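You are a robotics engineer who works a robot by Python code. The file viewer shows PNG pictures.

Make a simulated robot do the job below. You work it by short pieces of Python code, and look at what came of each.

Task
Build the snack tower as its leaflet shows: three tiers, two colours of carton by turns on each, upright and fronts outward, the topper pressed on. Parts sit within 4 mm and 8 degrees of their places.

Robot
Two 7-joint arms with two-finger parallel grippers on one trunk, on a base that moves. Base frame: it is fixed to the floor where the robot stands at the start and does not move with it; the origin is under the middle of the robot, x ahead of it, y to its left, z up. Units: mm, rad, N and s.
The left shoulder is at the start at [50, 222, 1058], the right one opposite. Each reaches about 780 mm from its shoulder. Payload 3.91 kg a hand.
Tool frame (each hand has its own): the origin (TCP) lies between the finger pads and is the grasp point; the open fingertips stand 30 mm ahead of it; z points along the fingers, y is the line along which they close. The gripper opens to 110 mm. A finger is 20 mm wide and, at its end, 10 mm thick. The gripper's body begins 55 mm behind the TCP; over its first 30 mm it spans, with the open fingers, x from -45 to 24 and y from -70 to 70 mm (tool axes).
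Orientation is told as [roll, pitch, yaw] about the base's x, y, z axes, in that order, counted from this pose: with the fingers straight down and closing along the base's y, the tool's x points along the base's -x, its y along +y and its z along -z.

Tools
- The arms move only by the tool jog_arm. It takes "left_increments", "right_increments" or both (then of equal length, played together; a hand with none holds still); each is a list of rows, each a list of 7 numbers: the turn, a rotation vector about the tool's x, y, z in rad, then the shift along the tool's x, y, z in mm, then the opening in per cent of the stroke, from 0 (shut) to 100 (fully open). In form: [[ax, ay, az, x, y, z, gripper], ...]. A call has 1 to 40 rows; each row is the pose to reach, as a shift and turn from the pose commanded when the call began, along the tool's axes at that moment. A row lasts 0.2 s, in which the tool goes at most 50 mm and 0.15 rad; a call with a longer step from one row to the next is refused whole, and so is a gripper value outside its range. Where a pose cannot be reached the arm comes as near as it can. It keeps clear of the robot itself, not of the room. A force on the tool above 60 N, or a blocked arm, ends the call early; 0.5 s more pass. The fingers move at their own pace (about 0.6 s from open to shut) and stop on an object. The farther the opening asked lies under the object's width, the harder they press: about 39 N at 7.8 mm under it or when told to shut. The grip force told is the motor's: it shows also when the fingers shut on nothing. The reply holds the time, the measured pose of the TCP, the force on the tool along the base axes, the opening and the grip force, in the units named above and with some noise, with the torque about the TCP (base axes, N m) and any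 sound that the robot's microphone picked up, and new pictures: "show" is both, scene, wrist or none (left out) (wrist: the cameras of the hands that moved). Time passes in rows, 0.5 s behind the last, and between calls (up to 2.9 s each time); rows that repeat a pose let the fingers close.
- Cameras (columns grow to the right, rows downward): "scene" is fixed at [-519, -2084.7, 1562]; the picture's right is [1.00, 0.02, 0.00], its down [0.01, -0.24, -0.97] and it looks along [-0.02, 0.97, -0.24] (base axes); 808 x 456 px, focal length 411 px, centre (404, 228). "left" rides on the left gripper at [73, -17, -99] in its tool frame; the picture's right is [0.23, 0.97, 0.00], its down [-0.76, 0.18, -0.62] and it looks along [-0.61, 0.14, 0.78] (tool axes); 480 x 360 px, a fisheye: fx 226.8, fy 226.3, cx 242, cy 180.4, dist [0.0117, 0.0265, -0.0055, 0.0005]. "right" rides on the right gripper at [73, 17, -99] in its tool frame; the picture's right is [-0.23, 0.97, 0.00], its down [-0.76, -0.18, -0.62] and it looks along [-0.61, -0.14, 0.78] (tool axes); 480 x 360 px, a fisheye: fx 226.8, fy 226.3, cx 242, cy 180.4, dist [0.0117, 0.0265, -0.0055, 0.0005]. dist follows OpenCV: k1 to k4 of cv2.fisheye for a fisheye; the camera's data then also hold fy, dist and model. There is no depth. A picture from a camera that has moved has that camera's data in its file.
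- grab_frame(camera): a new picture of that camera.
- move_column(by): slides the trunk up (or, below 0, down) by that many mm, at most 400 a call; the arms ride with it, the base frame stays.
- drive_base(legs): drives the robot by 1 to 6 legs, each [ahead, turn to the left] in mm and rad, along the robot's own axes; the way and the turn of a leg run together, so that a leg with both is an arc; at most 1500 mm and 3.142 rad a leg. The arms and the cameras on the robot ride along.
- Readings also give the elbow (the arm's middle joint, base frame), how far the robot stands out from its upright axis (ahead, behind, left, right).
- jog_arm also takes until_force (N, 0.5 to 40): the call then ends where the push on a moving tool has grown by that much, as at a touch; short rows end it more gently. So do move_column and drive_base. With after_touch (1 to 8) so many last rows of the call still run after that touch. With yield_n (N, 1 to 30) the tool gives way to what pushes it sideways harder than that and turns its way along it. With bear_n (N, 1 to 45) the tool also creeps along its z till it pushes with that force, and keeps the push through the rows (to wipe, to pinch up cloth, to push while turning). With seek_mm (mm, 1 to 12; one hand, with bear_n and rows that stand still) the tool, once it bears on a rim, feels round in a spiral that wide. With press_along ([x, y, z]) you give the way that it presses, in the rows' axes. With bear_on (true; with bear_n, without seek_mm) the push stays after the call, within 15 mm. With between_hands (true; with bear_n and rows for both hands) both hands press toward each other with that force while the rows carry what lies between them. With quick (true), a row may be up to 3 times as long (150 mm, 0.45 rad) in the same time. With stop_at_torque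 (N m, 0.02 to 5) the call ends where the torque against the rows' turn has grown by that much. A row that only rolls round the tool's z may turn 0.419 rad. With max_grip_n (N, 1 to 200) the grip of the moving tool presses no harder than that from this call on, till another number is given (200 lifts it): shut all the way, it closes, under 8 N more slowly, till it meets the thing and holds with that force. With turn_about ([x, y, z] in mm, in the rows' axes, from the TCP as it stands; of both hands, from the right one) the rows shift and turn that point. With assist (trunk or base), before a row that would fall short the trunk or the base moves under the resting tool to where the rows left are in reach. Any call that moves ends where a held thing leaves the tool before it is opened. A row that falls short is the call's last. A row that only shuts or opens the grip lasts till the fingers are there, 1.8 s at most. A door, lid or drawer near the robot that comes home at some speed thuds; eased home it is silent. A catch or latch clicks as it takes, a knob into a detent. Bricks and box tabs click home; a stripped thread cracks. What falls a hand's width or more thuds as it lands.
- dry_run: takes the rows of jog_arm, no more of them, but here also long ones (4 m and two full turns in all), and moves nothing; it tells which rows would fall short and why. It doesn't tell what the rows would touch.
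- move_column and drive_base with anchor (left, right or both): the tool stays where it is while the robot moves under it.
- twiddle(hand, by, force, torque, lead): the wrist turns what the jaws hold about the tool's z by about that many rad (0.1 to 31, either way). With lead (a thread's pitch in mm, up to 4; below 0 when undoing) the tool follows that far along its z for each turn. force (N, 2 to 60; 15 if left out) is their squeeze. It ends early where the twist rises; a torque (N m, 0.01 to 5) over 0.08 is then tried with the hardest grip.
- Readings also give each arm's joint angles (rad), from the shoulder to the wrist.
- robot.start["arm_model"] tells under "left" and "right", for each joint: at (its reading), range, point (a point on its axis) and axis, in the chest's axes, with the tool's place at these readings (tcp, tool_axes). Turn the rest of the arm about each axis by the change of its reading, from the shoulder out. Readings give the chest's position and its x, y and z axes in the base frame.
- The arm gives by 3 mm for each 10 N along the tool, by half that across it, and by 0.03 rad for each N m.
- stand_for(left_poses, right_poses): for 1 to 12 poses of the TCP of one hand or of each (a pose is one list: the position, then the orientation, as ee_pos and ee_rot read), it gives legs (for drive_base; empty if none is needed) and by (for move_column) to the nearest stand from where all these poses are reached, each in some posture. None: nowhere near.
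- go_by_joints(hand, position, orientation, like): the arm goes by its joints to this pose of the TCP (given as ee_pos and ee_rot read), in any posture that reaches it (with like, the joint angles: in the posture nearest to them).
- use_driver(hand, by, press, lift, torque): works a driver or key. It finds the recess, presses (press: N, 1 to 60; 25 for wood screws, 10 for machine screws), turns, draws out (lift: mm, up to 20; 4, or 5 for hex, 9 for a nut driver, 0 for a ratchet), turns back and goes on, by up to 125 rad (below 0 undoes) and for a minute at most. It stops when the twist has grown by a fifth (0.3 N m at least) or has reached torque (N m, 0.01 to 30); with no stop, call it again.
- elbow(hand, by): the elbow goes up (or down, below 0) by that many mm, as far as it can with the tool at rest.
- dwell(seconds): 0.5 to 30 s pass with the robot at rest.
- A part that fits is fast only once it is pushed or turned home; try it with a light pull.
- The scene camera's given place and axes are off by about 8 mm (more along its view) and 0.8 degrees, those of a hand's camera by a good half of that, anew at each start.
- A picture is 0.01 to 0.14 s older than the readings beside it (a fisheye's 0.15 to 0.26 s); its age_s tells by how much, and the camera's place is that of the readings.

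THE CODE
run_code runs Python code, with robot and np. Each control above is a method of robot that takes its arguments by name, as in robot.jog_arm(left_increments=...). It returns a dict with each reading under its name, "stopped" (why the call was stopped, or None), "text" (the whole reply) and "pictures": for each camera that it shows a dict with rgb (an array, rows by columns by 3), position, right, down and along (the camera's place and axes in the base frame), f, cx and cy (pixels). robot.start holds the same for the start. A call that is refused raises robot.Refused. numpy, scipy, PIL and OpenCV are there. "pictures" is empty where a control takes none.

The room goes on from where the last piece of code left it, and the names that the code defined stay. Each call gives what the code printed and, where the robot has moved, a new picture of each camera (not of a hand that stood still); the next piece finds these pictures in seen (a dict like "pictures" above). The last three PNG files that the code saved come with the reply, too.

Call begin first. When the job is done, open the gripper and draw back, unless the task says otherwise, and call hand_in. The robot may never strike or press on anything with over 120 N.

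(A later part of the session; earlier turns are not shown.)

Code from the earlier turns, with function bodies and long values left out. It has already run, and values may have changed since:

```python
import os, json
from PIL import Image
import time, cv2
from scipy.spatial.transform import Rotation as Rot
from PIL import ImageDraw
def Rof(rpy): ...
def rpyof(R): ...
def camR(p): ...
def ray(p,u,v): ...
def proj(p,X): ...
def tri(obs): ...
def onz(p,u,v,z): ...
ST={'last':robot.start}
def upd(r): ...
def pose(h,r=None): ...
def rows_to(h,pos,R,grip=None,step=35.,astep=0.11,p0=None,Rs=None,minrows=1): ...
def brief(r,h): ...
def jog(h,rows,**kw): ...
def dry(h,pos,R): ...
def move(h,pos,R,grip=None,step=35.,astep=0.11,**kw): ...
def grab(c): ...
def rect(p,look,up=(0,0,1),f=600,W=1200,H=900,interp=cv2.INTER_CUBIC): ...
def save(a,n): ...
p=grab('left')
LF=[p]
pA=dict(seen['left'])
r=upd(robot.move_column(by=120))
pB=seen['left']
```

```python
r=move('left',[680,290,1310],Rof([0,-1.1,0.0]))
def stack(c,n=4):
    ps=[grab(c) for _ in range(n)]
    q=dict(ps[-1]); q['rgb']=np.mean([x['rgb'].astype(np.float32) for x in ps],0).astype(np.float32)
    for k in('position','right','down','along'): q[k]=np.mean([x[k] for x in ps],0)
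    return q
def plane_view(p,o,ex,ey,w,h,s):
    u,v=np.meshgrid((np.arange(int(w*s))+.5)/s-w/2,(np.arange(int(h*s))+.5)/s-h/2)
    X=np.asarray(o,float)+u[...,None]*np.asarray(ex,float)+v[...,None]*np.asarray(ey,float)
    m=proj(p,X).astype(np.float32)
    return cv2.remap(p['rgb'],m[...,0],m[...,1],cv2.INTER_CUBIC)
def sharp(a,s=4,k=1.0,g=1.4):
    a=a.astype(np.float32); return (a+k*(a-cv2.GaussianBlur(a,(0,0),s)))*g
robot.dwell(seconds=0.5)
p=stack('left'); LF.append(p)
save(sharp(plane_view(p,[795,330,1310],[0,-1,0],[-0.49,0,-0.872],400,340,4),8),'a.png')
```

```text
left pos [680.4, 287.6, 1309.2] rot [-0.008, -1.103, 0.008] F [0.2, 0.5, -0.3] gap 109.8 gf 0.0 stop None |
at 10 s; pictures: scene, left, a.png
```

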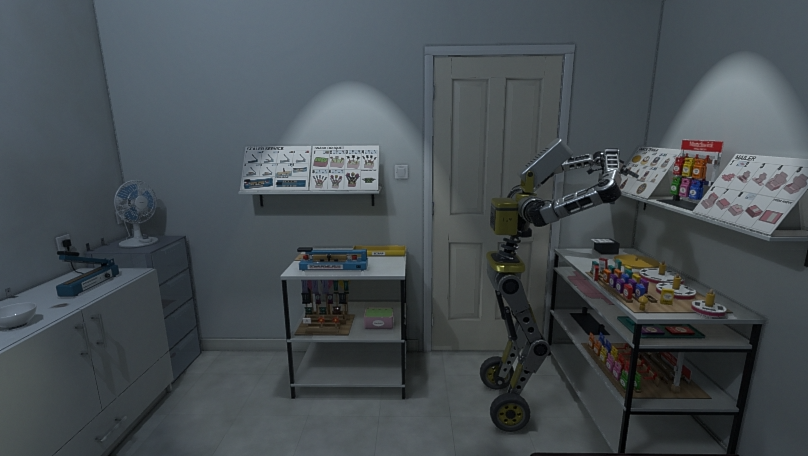

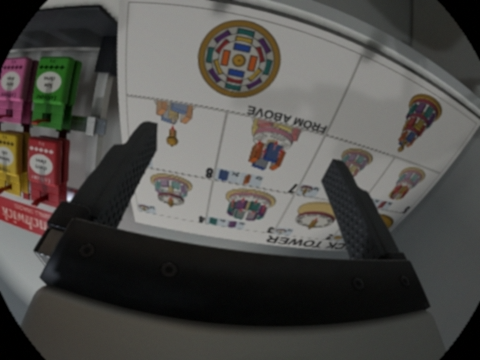

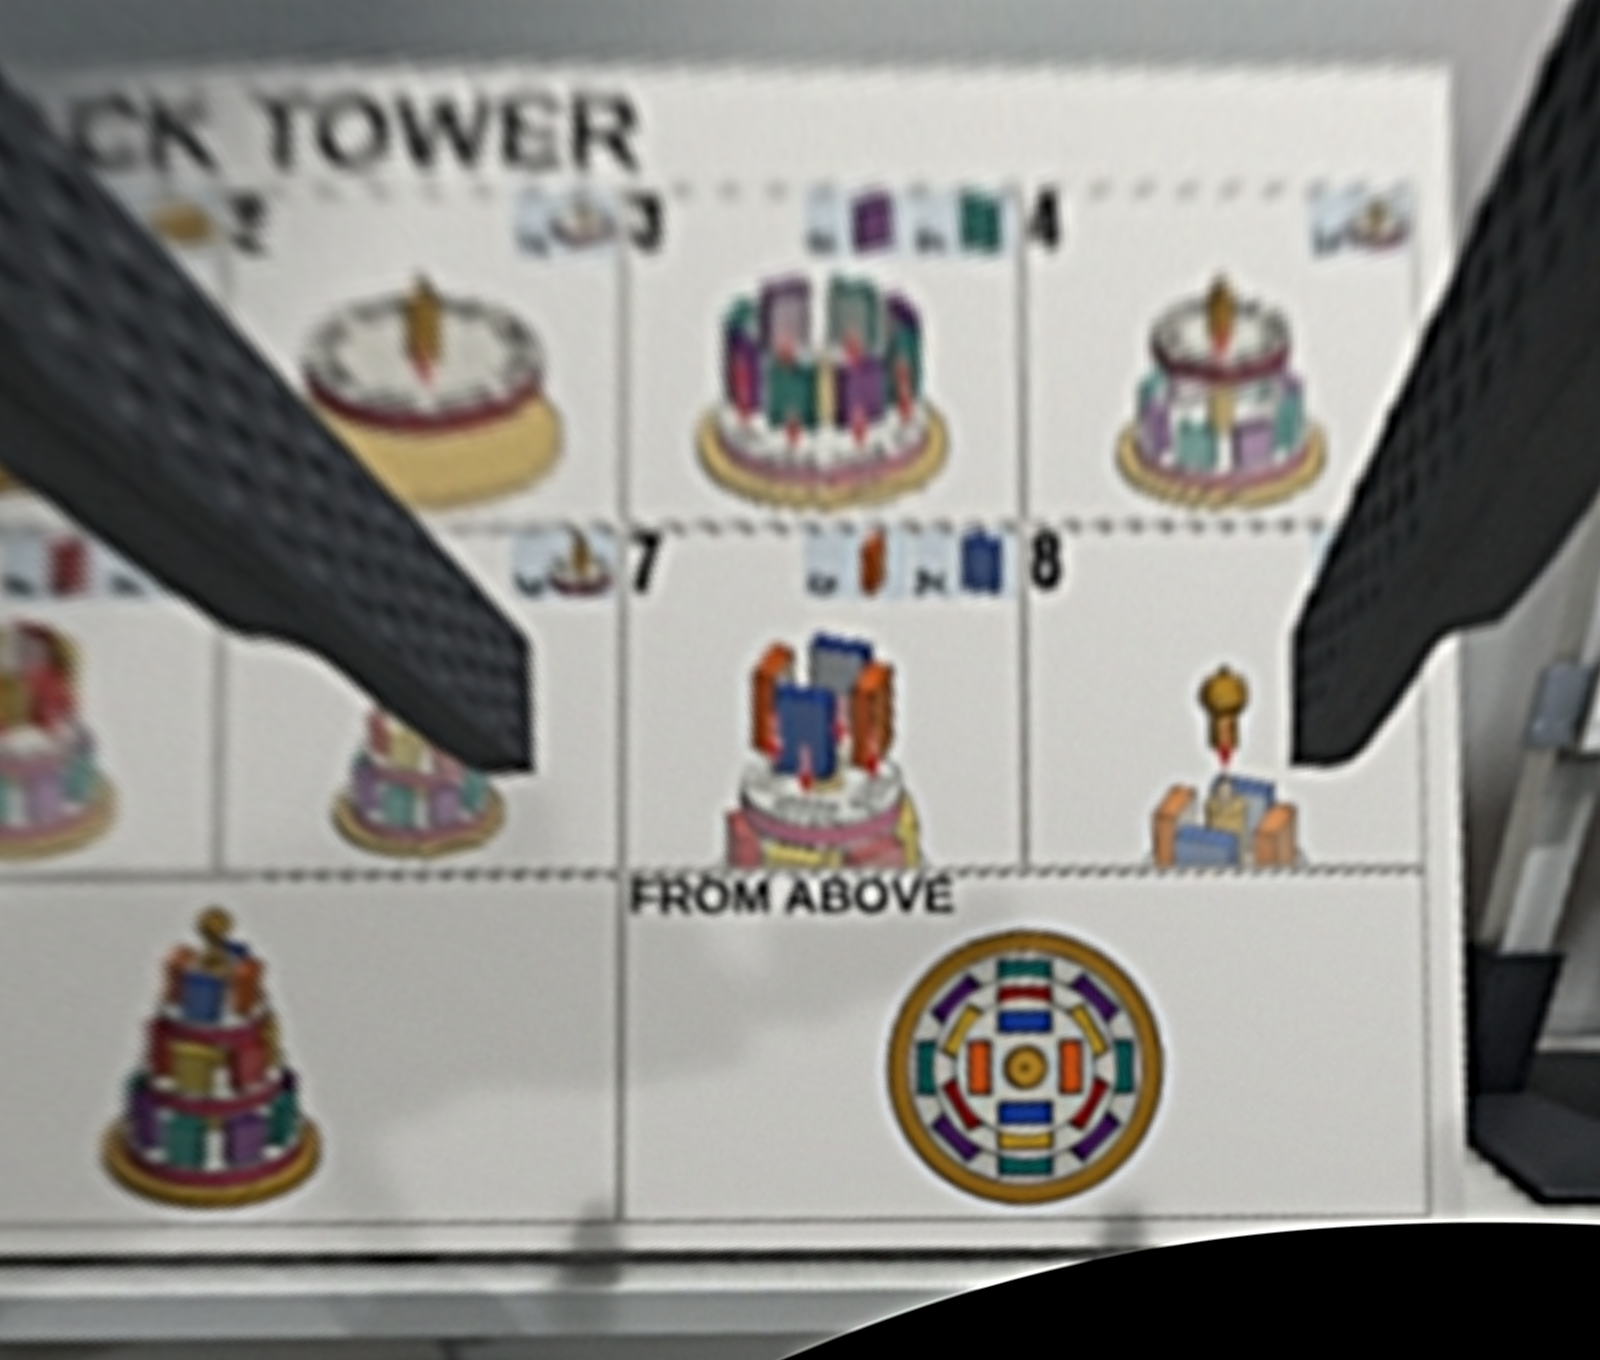

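```python
AM=robot.start['arm_model']
def fk(h,q,allp=False):
    m=AM[h]; R=np.eye(3); t=np.zeros(3); pts=[]; axs=[]
    for i in range(7):
        a=np.array(m['axis'][i]); a=a/np.linalg.norm(a); c=np.array(m['point'][i])
        pts.append(R@c+t); axs.append(R@a)
        Ri=Rot.from_rotvec(a*(q[i]-m['at'][i])).as_matrix()
        t=R@(c-Ri@c)+t; R=R@Ri
    p=R@np.array(m['tcp'])+t; Rt=R@np.array(m['tool_axes']).T
    return (p,Rt,np.array(pts),np.array(axs)) if allp else (p,Rt)
r=ST['last']
for h in('left','right'):
    p_,R_=fk(h,r[h+'_joint angles']); C=np.array(r['chest axes']).T
    print(C@p_+r['chest position'],r[h+'_ee_pos'],rpyof(C@R_),r[h+'_ee_rot'])
def tmove(h,pos,R,**kw):
    rows=rows_to(h,pos,R)[:40]
    d=robot.dry_run(**{h+'_increments':[[float(x) for x in q] for q in rows]})
    if 'every row is in reach' not in d['text']:
        print('DRY',d['text']); raise RuntimeError('not reachable')
    return move(h,pos,R,**kw)
r=tmove('left',[540,330,1220],Rof([0,-0.9,0.1]))
r=tmove('left',[600,400,1030],Rof([0,-0.45,0.2]))
```

```text
[ 680.07  287.88 1310.03] [680.4, 287.6, 1309.2] [-0.01 -1.11  0.01] [-0.008, -1.103, 0.008]
[ 382.27 -130.93 1249.61] [382.8, -130.3, 1249.6] [ 0.  0. -0.] [0.001, 0.001, -0.001]
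left pos [537.7, 332.0, 1223.8] rot [0.004, -0.906, 0.101] F [0.2, 0.3, -0.4] gap 109.8 gf 0.1 stop None | 
left pos [599.9, 399.7, 1027.1] rot [-0.004, -0.445, 0.199] F [-0.7, 0.1, 0.6] gap 109.8 gf 0.1 stop None |
at 14 s; pictures: scene, left
```

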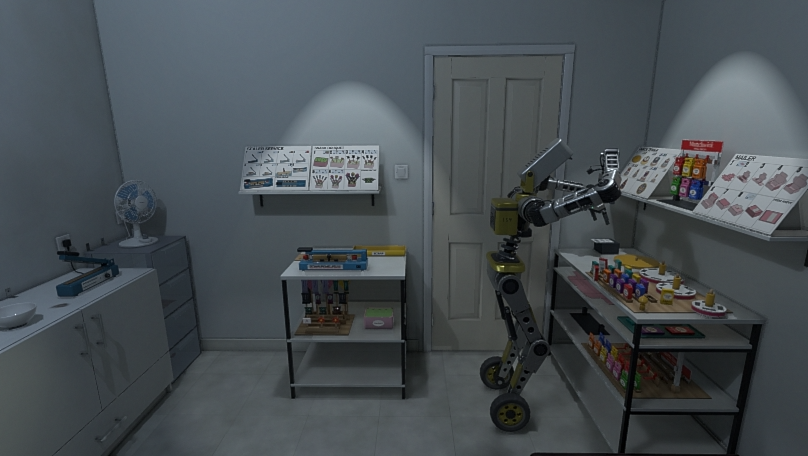

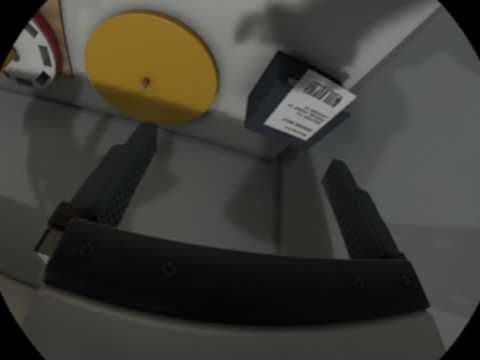

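```python
VIEWS=[]
def snap(h,n=3,settle=0.6):
    r=upd(robot.dwell(seconds=settle))
    q=stack(h,n); q['hand']=h; q['tcp'],q['R']=pose(h,r); q['base']=r['robot x, y, heading']; q['q']=r[h+'_joint angles']; q['gap']=r[h+'_finger_gap']
    VIEWS.append(q); return q
def top(p,c,w,h,s,z):   # plan view: up = +x, right = -y
    return plane_view(p,[c[0],c[1],z],[0,-1,0],[-1,0,0],w,h,s)
p=snap('left')
print(onz(p,146,80,785),onz(p,85,58,780),onz(p,217,85,780),onz(p,140,11,780),onz(p,165,125,780), onz(p,270,160,770))
r=tmove('left',[560,230,1000],Rof([0,-0.35,0.0])); p=snap('left')
save(sharp(top(p,[680,200],600,500,2.4,780)),'a.png')
```

```text
[793.62 269.1  785.  ] [781.95 142.09 780.  ] [759.02 393.18 780.  ] [665.16 243.95 780.  ] [917.35 320.33 780.  ] [940.42 596.15 770.  ]
left pos [559.7, 229.3, 1001.1] rot [0.008, -0.353, 0.0] F [-0.3, 0.4, -0.3] gap 109.8 gf 0.0 stop None |
at 17 s; pictures: scene, left, a.png
```

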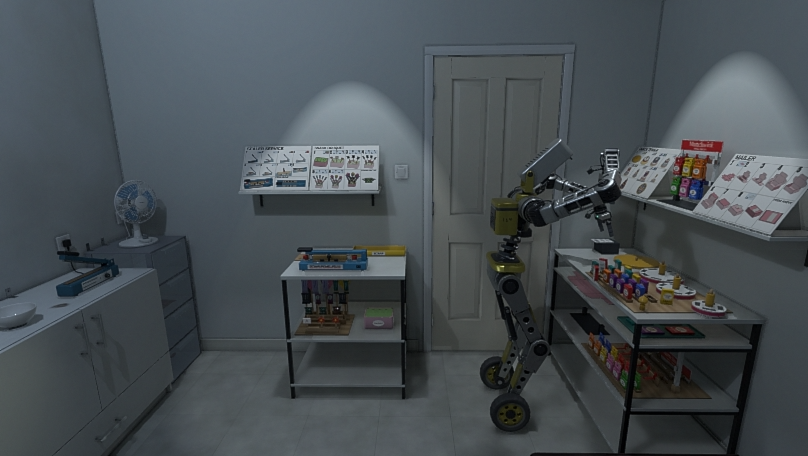

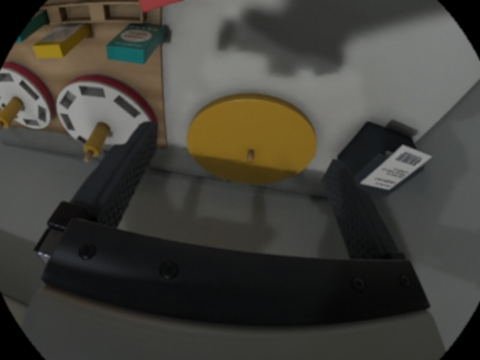

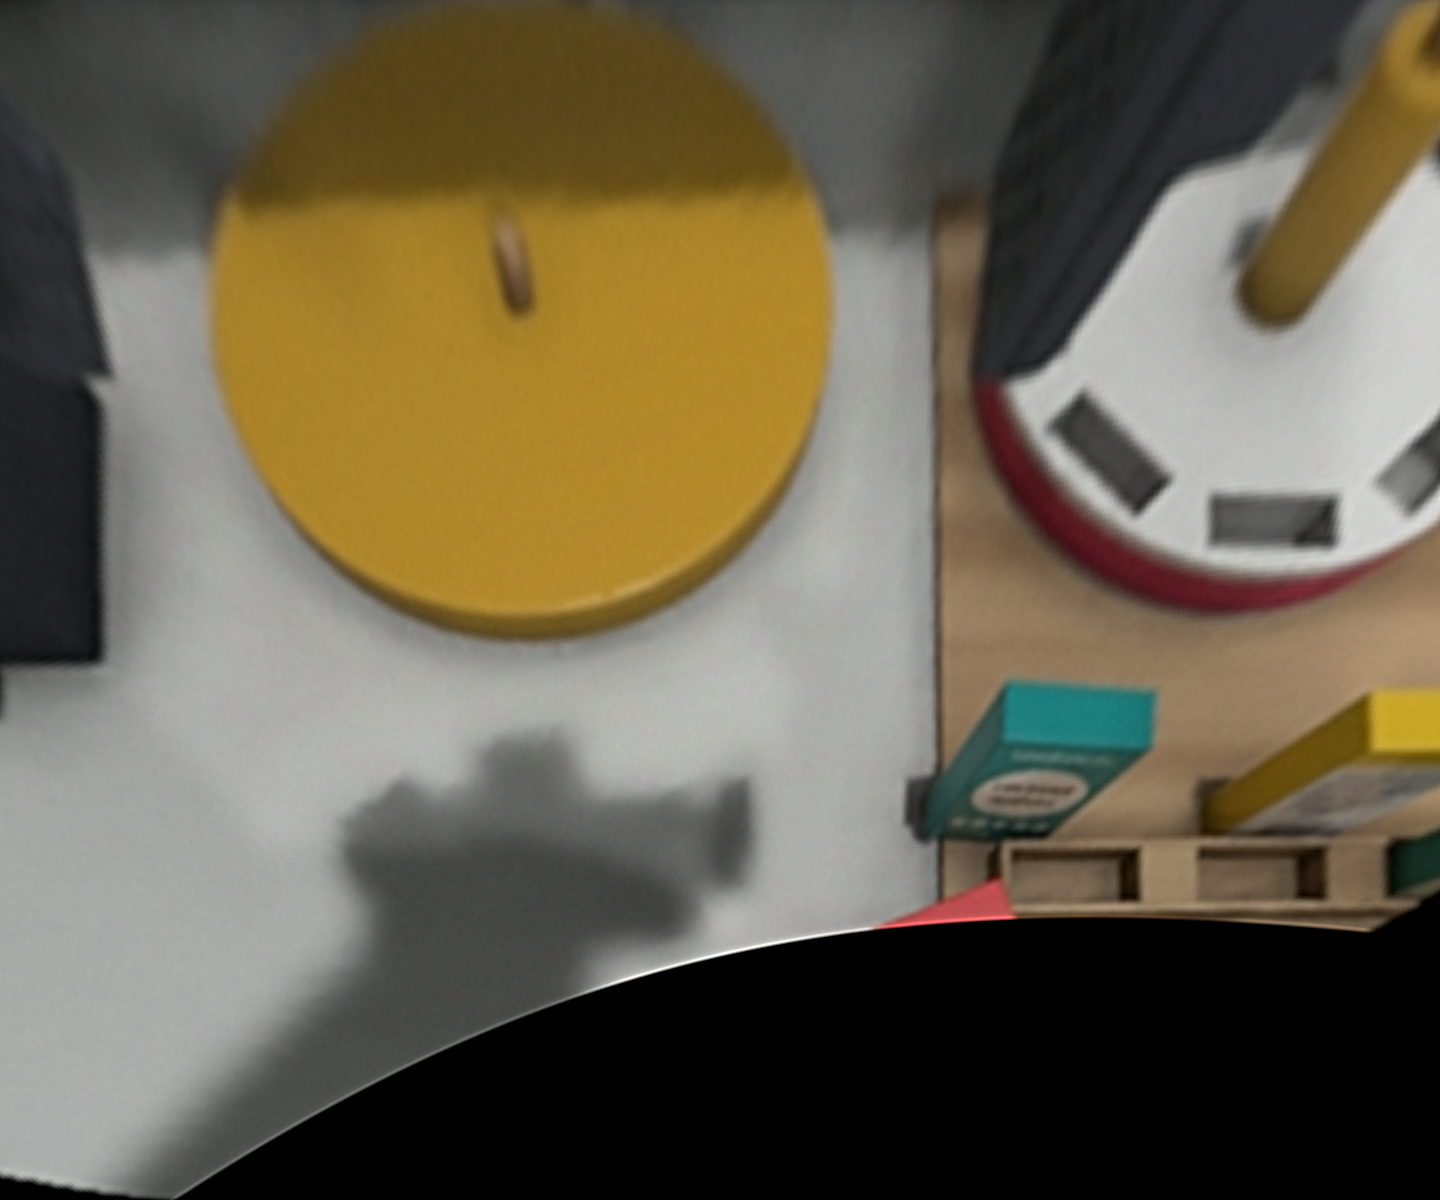

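```python
def sheet(ims,name,cols=2,sc=1.5):
    ims=[cv2.resize(np.asarray(i,np.float32),None,fx=sc,fy=sc,interpolation=cv2.INTER_CUBIC) if sc!=1 else np.asarray(i,np.float32) for i in ims]
    while len(ims)%cols: ims.append(np.zeros_like(ims[0]))
    save(np.vstack([np.hstack(ims[i:i+cols]) for i in range(0,len(ims),cols)]),name)
r=tmove('right',[330,-380,1150],Rof([0,0,0]))
r=upd(robot.move_column(by=-60)); brief(r,'left')
n0=len(VIEWS)
for pos,rpy in [([470,150,980],[0,-0.1,0]),([470,40,970],[0,-0.1,0]),([480,-60,980],[0,-0.15,-0.3]),([500,100,980],[0,-0.1,-0.9])]:
    try:
        tmove('left',pos,Rof(rpy)); snap('left')
    except RuntimeError as e: print(e)
sheet([v['rgb']*1.3 for v in VIEWS[n0:]],'a.png')
```

```text
right pos [329.0, -379.4, 1149.3] rot [0.003, 0.001, -0.001] F [0.8, -0.1, 0.2] gap 110.1 gf 0.0 stop None | 
left pos [561.3, 229.5, 941.6] rot [0.006, -0.352, 0.001] F [0.1, 0.0, -0.6] gap 109.8 gf 0.1 stop None | 
left pos [471.4, 149.4, 979.0] rot [0.001, -0.103, -0.006] F [-0.6, 0.1, 1.1] gap 109.8 gf 0.0 stop None | 
left pos [470.7, 42.1, 972.0] rot [-0.008, -0.098, 0.006] F [-0.1, 0.9, -0.6] gap 109.8 gf 0.1 stop None | 
left pos [478.3, -60.3, 978.1] rot [-0.003, -0.15, -0.3] F [0.2, -0.9, 0.3] gap 109.8 gf 0.2 stop None | 
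left pos [500.3, 96.5, 982.7] rot [0.007, -0.099, -0.882] F [-0.2, 0.9, 0.3] gap 109.8 gf 0.0 stop None |
at 28 s; pictures: scene, right, left, a.png
```

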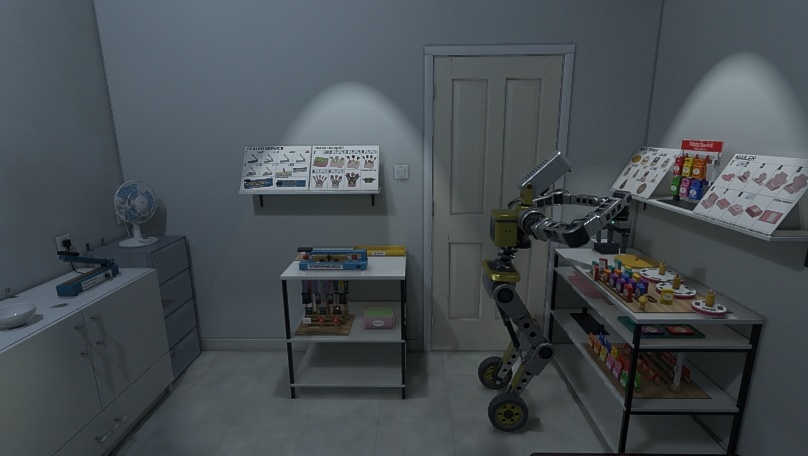

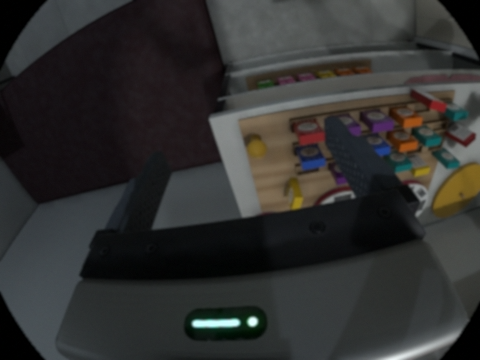

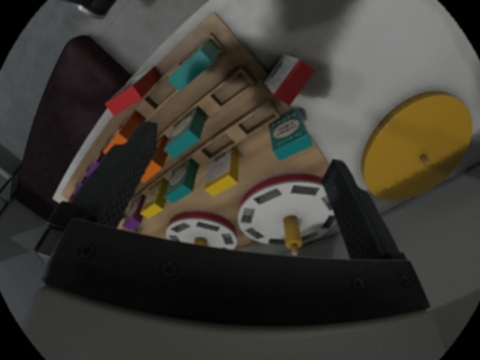

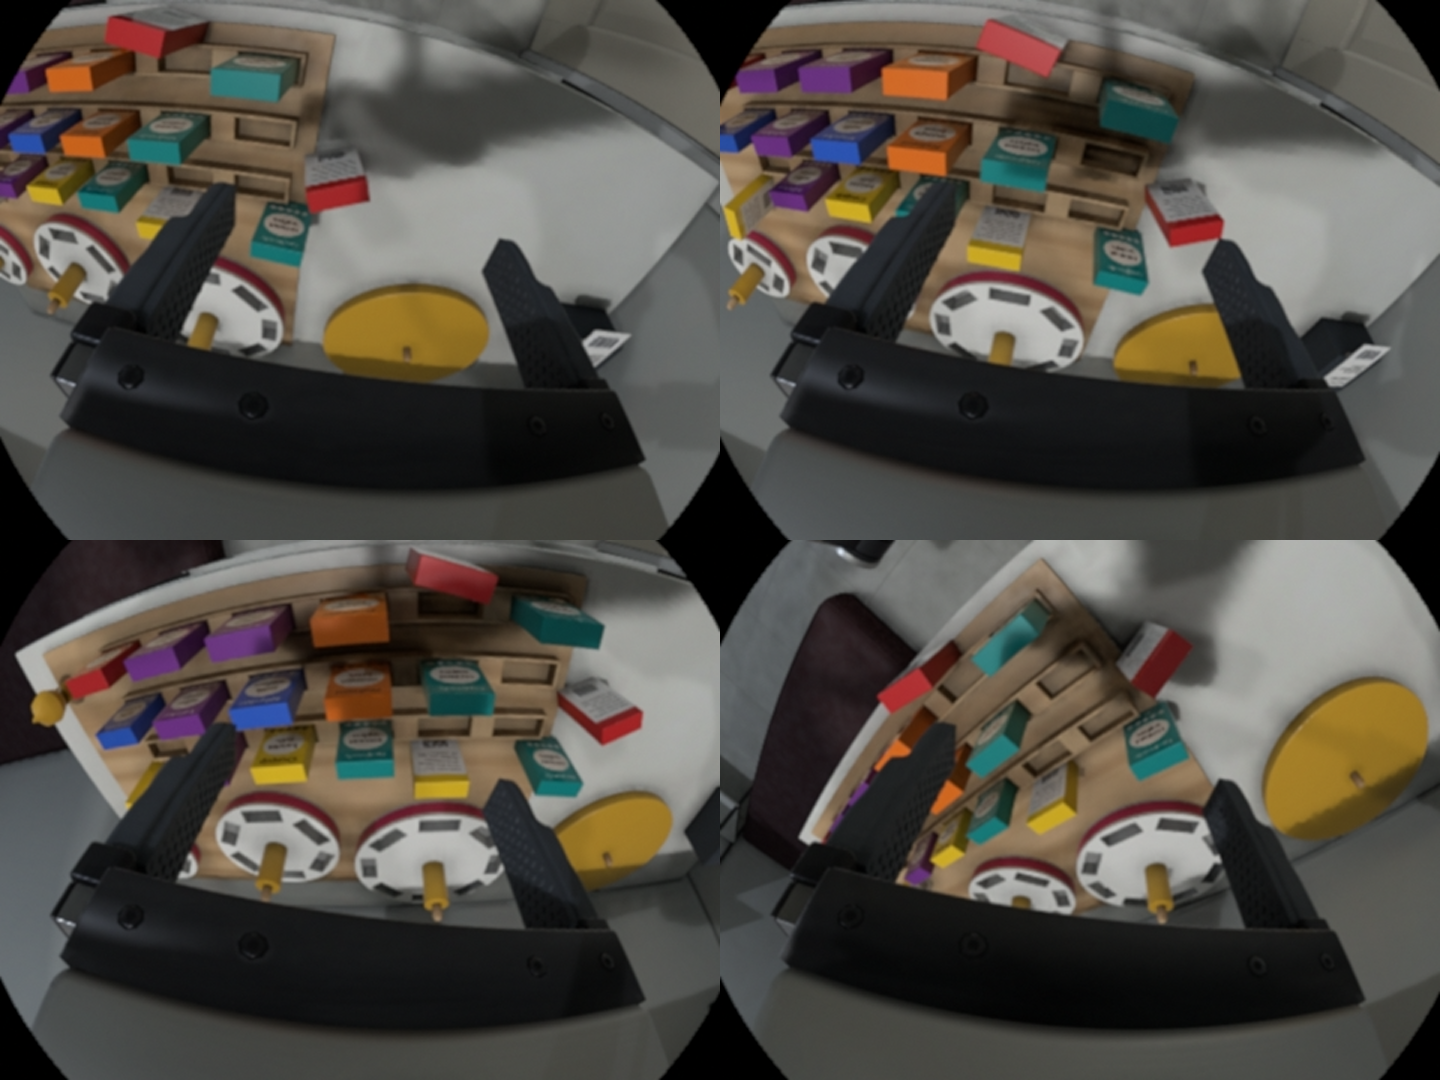

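```python
n0=len(VIEWS)
for pos,rpy in [([470,20,980],[0,0,0.3]),([480,-30,980],[0,0,1.2]),([500,0,960],[0,0,2.0]),([540,60,980],[0,0,3.0]),([520,140,960],[0,0,3.9])]:
    try:
        tmove('left',pos,Rof(rpy)); snap('left')
    except RuntimeError as e: print(e)
sheet([v['rgb']*1.3 for v in VIEWS[n0:]],'a.png')
print(ST['last']['text'])
```

```text
left pos [469.6, 19.4, 979.3] rot [0.0, 0.001, 0.305] F [0.2, -0.2, -0.8] gap 109.8 gf 0.1 stop None | 
left pos [480.3, -32.7, 979.9] rot [0.005, -0.002, 1.196] F [0.7, 0.4, 0.4] gap 109.8 gf 0.1 stop None | 
left pos [498.8, 1.6, 959.9] rot [-0.002, 0.0, 2.01] F [-0.6, 0.4, 0.2] gap 109.8 gf 0.1 stop None | 
left pos [539.6, 61.1, 979.5] rot [0.005, -0.001, 2.997] F [0.3, -0.1, 0.7] gap 109.8 gf 0.1 stop None | 
left pos [519.4, 141.4, 960.0] rot [-0.001, 0.003, -2.378] F [-0.2, 0.8, 0.2] gap 109.8 gf 0.0 stop None | 
clock: 41.9
left_ee_pos: [519.6, 141.2, 960.0]
left_ee_rot: [-0.002, 0.007, -2.381]
left_contact_force: [0.5, 0.1, -0.5]
left_mean force: [-0.16, 0.34, -0.06]
left_moment: [-0.01, 0.02, 0.0]
left_finger_gap: 109.8
left_grasp_force: 0.0
left_joint angles: [1.916, 0.447, -2.016, 1.381, -1.206, 1.361, 1.585]
left_elbow: [312.1, 335.4, 1202.6]
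right_ee_pos: [329.5, -380.1, 1089.5]
right_ee_rot: [0.001, 0.001, -0.001]
right_contact_force: [0.2, 0.4, 0.5]
right_mean force: [-0.01, -0.14, -0.11]
right_moment: [0.03, 0.01, 0.02]
right_finger_gap: 110.1
right_grasp_force: 0.0
right_joint angles: [2.199, 1.414, -1.686, 1.96, -1.271, 1.995, -2.532]
right_elbow: [104.8, -513.0, 1156.2]
trunk travel left (down, up): [-360.0, 122.0]
robot x, y, heading: [0.8, -0.8, 0.0]
stands out: [582.0, 293.0, 408.0, 574.0]
chest position: [0.2, 0.2, 1117.0]
chest axes: [[1.0, 0.0, 0.0], [0.0, 1.0, 0.0], [0.0, 0.0, 1.0]]
at 42 s; pictures: scene, left, a.png
```

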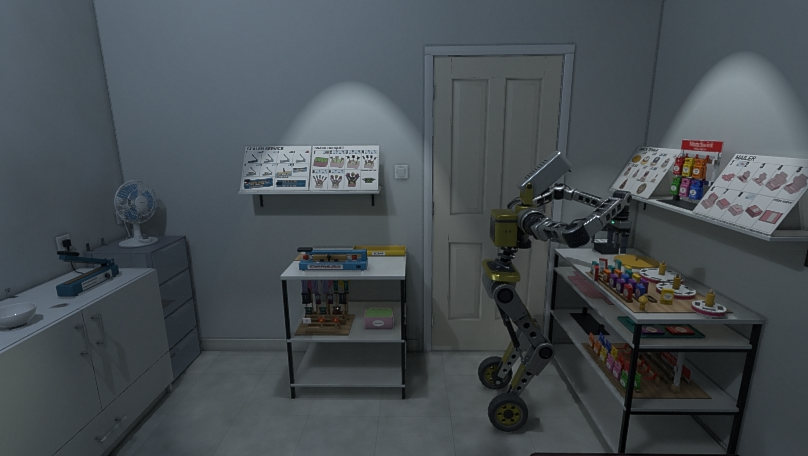

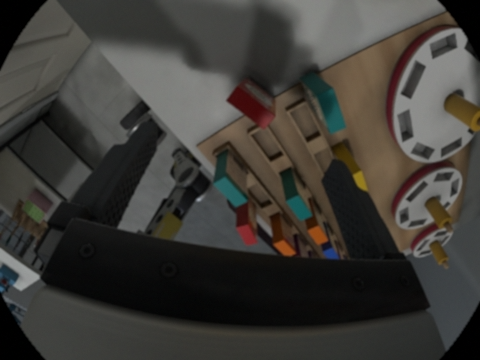

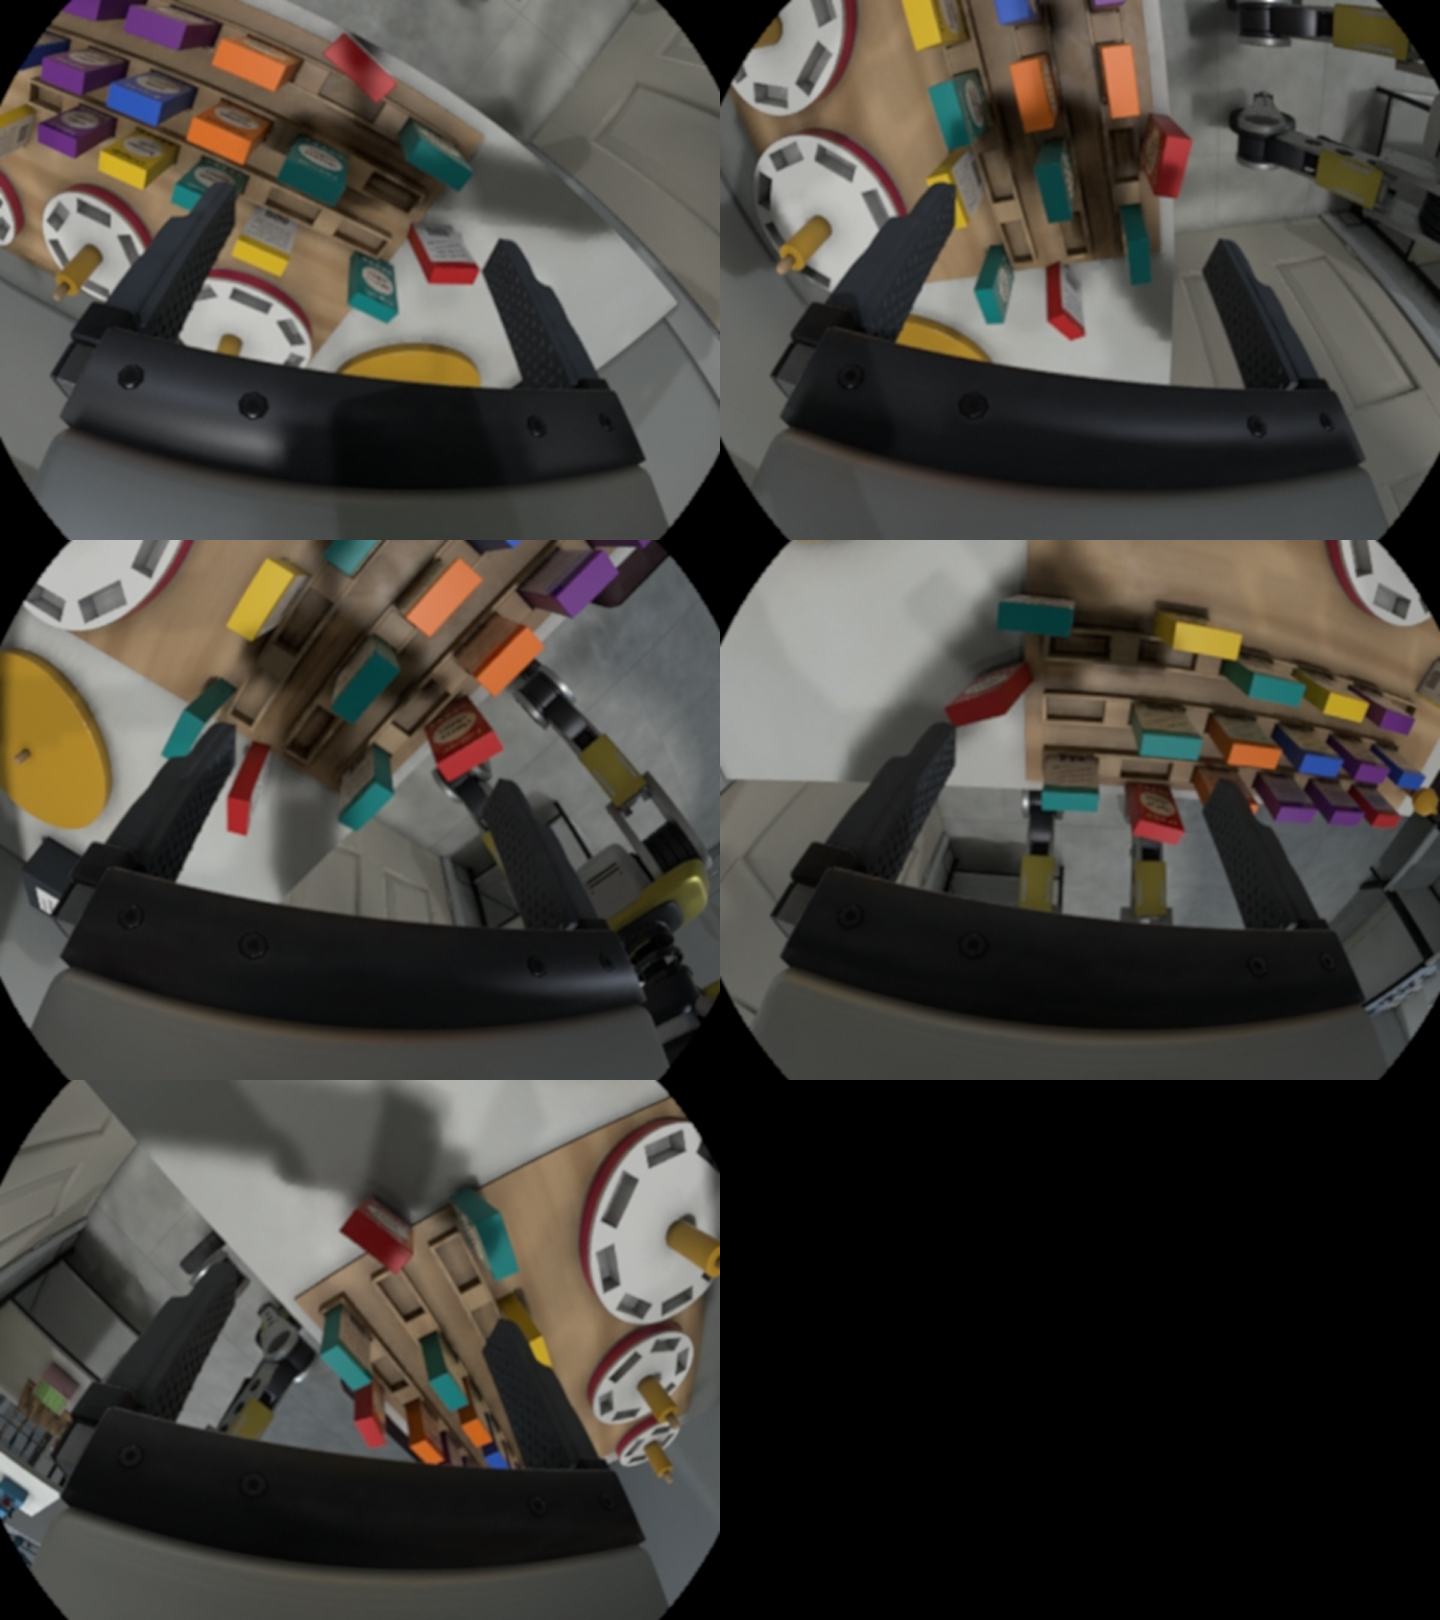

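```python
tmove('left',[470,250,1000],Rof([0,0,2.0])); snap('left')
tmove('left',[400,330,1030],Rof([0,0,0.2]))
n0=len(VIEWS)
for pos,rpy in [([470,-330,980],[0,-0.1,0]),([470,-200,970],[0,-0.1,0]),([470,-60,980],[0,-0.1,0.3]),([480,-150,980],[0,0,-1.0]),([520,-150,960],[0,0,-2.0]),([550,-250,980],[0,0,-3.0]),([520,-330,970],[0,0,-3.9])]:
    try:
        tmove('right',pos,Rof(rpy)); snap('right')
    except RuntimeError as e: print(e)
sheet([v['rgb']*1.3 for v in VIEWS[n0:]],'a.png',cols=3,sc=1.25)
```

```text
left pos [470.6, 250.0, 998.9] rot [0.004, 0.003, 1.999] F [-0.5, -0.7, 0.1] gap 109.8 gf 0.2 stop None | 
left pos [400.4, 329.6, 1029.4] rot [-0.006, -0.002, 0.2] F [0.0, 0.0, -0.5] gap 109.8 gf 0.1 stop None | 
right pos [470.8, -328.2, 980.1] rot [0.002, -0.105, -0.003] F [0.5, 1.2, 0.1] gap 110.1 gf 0.0 stop None | 
right pos [468.7, -201.2, 972.1] rot [-0.003, -0.097, -0.001] F [0.3, -0.1, -0.6] gap 110.1 gf 0.0 stop None | 
right pos [471.5, -60.6, 978.6] rot [0.0, -0.1, 0.306] F [-0.1, 0.2, 0.1] gap 110.1 gf 0.0 stop None | 
right pos [479.6, -151.0, 980.6] rot [0.0, 0.0, -1.002] F [0.1, -0.4, -0.6] gap 110.1 gf 0.0 stop None | 
right pos [521.2, -148.6, 959.9] rot [-0.001, -0.001, -2.003] F [0.3, -0.1, 0.5] gap 110.1 gf 0.2 stop None | 
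right pos [548.3, -250.7, 982.0] rot [0.005, 0.003, -3.001] F [0.8, 0.3, 0.3] gap 110.1 gf 0.0 stop None | 
right pos [520.4, -330.1, 967.6] rot [-0.005, 0.004, 2.381] F [-0.7, 0.4, -0.6] gap 110.1 gf 0.1 stop None |
at 69 s; pictures: scene, right, left, a.png
```

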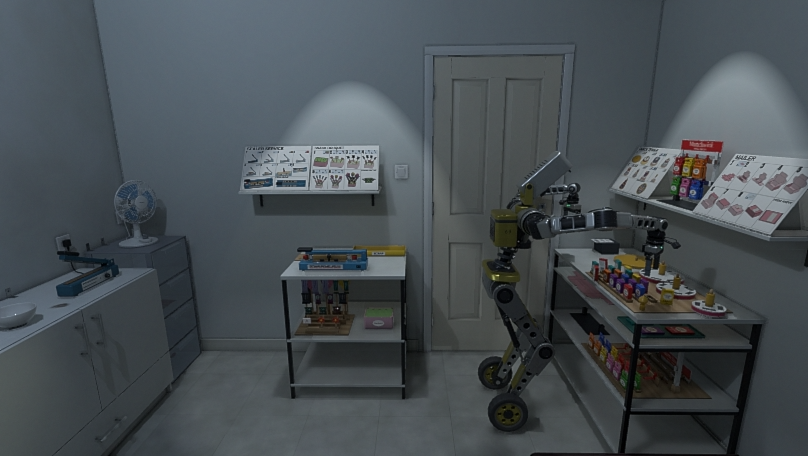

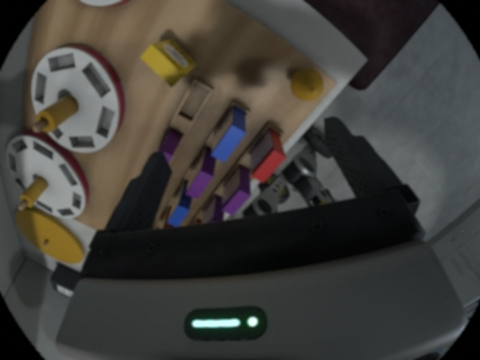

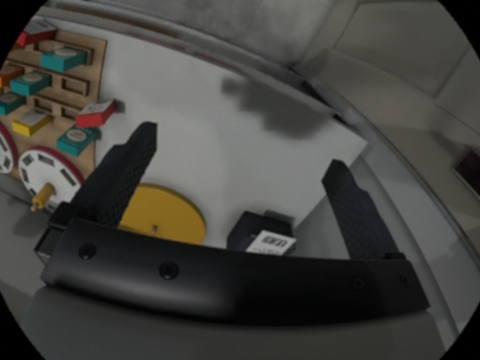

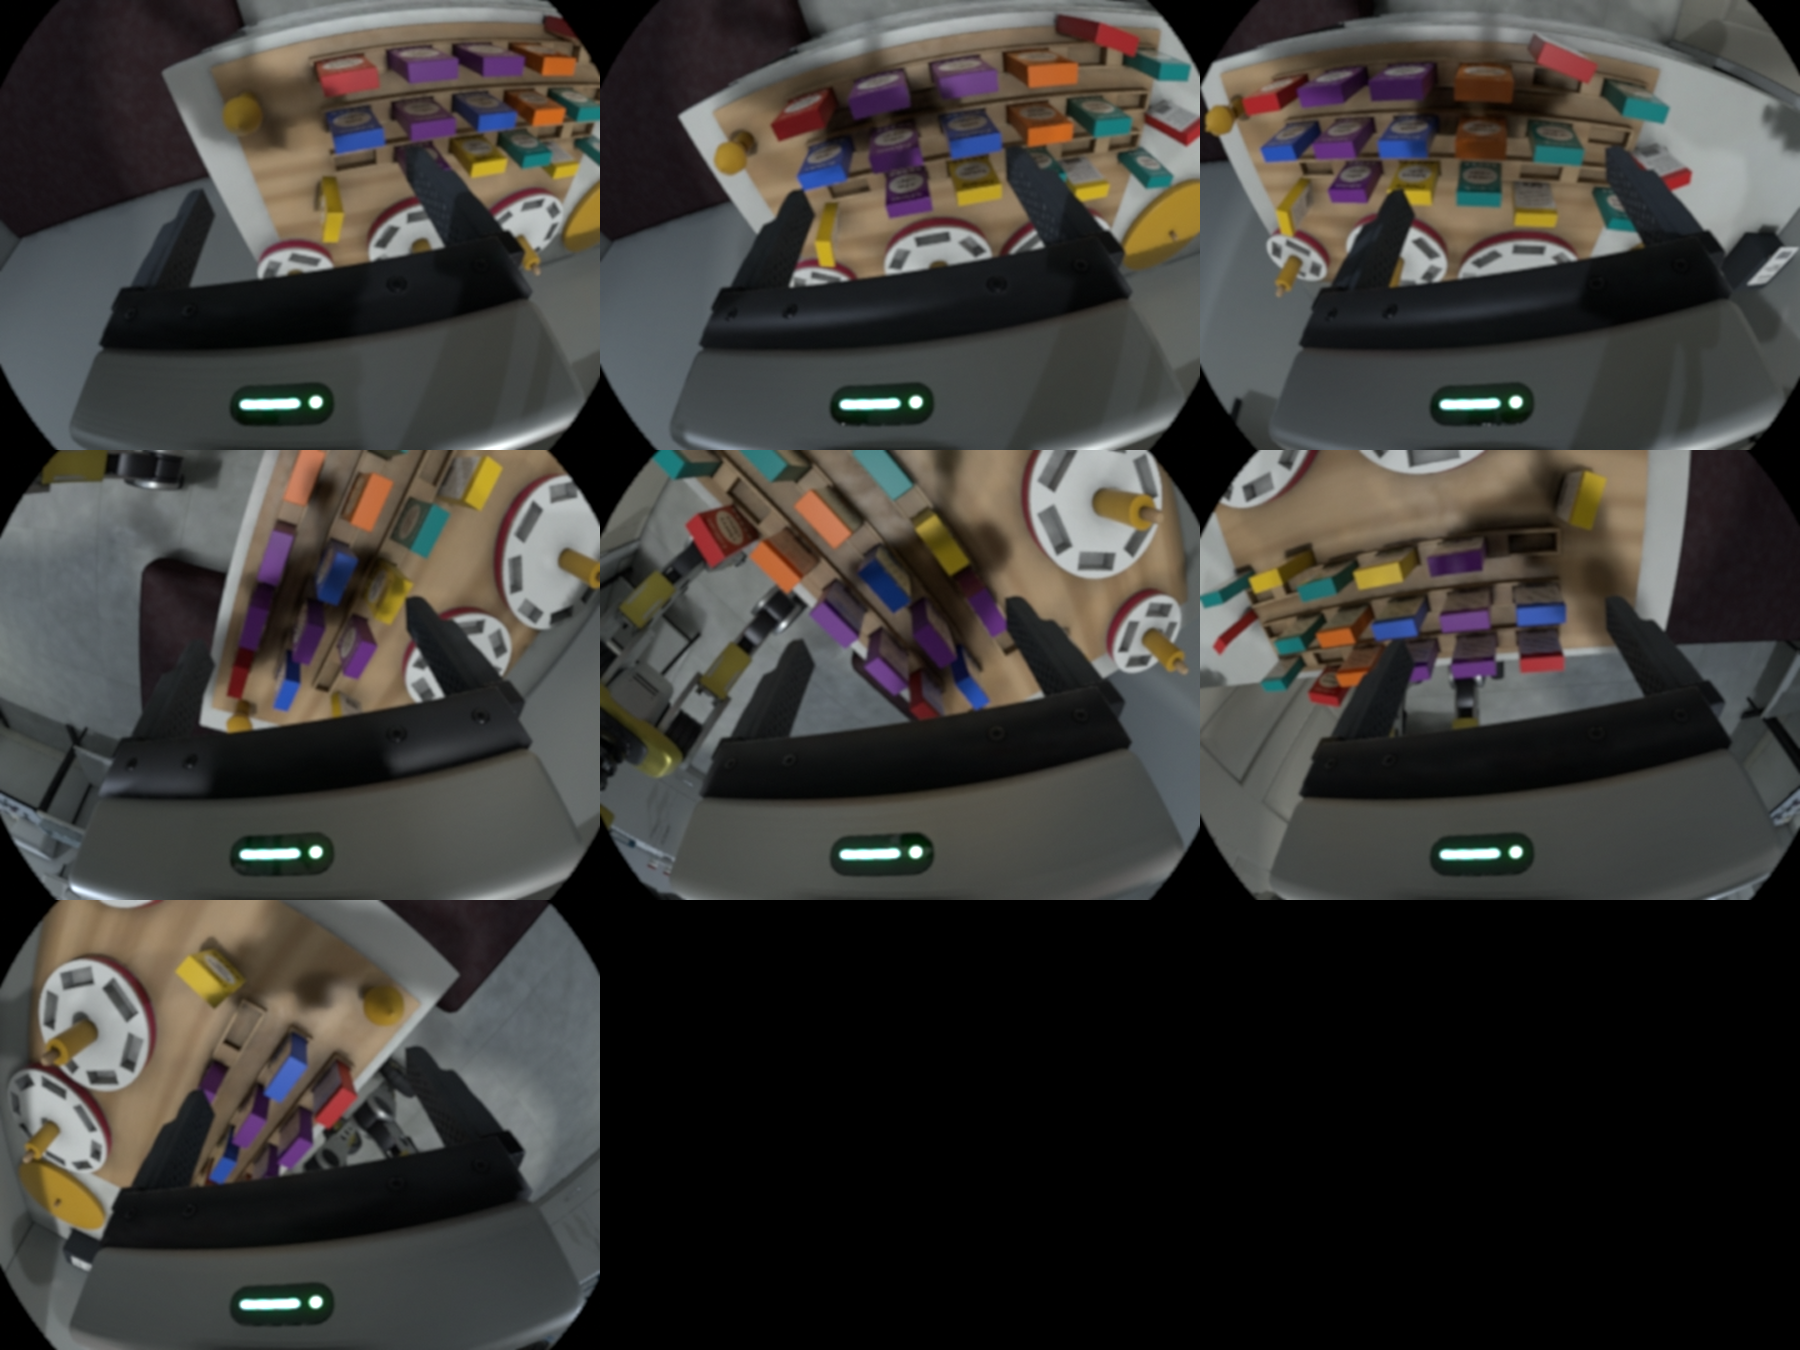

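```python
tmove('right',[470,-340,1000],Rof([0,0,-2.0]))
tmove('right',[380,-350,1030],Rof([0,0,-0.2]))
def grid(img,c,w,h,s,step=50):
    im=Image.fromarray(np.clip(img,0,255).astype(np.uint8)); d=ImageDraw.Draw(im)
    for y in np.arange(np.ceil((c[1]-w/2)/step)*step,c[1]+w/2,step):
        u=(c[1]+w/2-y)*s; d.line([(u,0),(u,8)],fill=(255,255,255)); d.text((u+2,8),'%d'%y,fill=(255,255,255))
        for x in np.arange(np.ceil((c[0]-h/2)/step)*step,c[0]+h/2,step):
            v=(c[0]+h/2-x)*s; d.line([(u-3,v),(u+3,v)],fill=(255,255,255)); d.line([(u,v-3),(u,v+3)],fill=(255,255,255))
    for x in np.arange(np.ceil((c[0]-h/2)/step)*step,c[0]+h/2,step):
        v=(c[0]+h/2-x)*s; d.text((2,v-5),'%d'%x,fill=(255,255,255))
    return np.array(im)
for i,v in enumerate(VIEWS): print(i,v['hand'],v['tcp'],rpyof(v['R']))
c=[560,-130]
sheet([grid(top(VIEWS[i],c,700,340,2,846)*1.3,c,700,340,2) for i in (4,13)],'a.png',cols=1,sc=1)
sheet([grid(top(VIEWS[i],c,700,340,2,846)*1.3,c,700,340,2) for i in (3,12)],'b.png',cols=1,sc=1)
```

```text
right pos [468.8, -340.7, 1000.5] rot [0.003, -0.001, -2.001] F [0.2, -0.3, 0.4] gap 110.1 gf 0.0 stop None | 
right pos [380.7, -350.3, 1031.7] rot [-0.002, 0.003, -0.198] F [-0.3, 0.2, 0.2] gap 110.1 gf 0.1 stop None | 
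0 left [ 600.2  399.6 1027.2] [-0.   -0.44  0.2 ]
1 left [ 560.1  229.2 1001.2] [ 0.01 -0.35  0.  ]
2 left [471.5 149.1 978.9] [ 0.  -0.1 -0. ]
3 left [470.7  41.8 971.6] [-0.01 -0.1   0.01]
4 left [478.3 -60.5 978. ] [-0.   -0.15 -0.3 ]
5 left [500.1  96.6 983.1] [ 0.   -0.1  -0.88]
6 left [469.5  19.1 979.2] [-0.   0.   0.3]
7 left [480.2 -32.7 979.9] [0.   0.   1.19]
8 left [498.7   1.5 960.1] [-0.   -0.    2.01]
9 left [540.   61.1 979.7] [ 0. -0.  3.]
10 left [519.6 141.2 960. ] [-0.    0.01 -2.38]
11 left [470.5 249.5 998.9] [0. 0. 2.]
12 right [ 470.6 -328.1  980. ] [ 0.  -0.1 -0. ]
13 right [ 468.7 -201.2  972.1] [-0.  -0.1  0. ]
14 right [470.6 -60.5 977.6] [ 0.   -0.1   0.31]
15 right [ 479.5 -150.7  980.5] [-0.  0. -1.]
16 right [ 521.2 -148.8  959.8] [ 0. -0. -2.]
17 right [ 548.3 -251.2  982.1] [ 0.  0. -3.]
18 right [ 520.5 -330.   967.6] [-0.    0.    2.38]
at 77 s; pictures: scene, right, a.png, b.png
```

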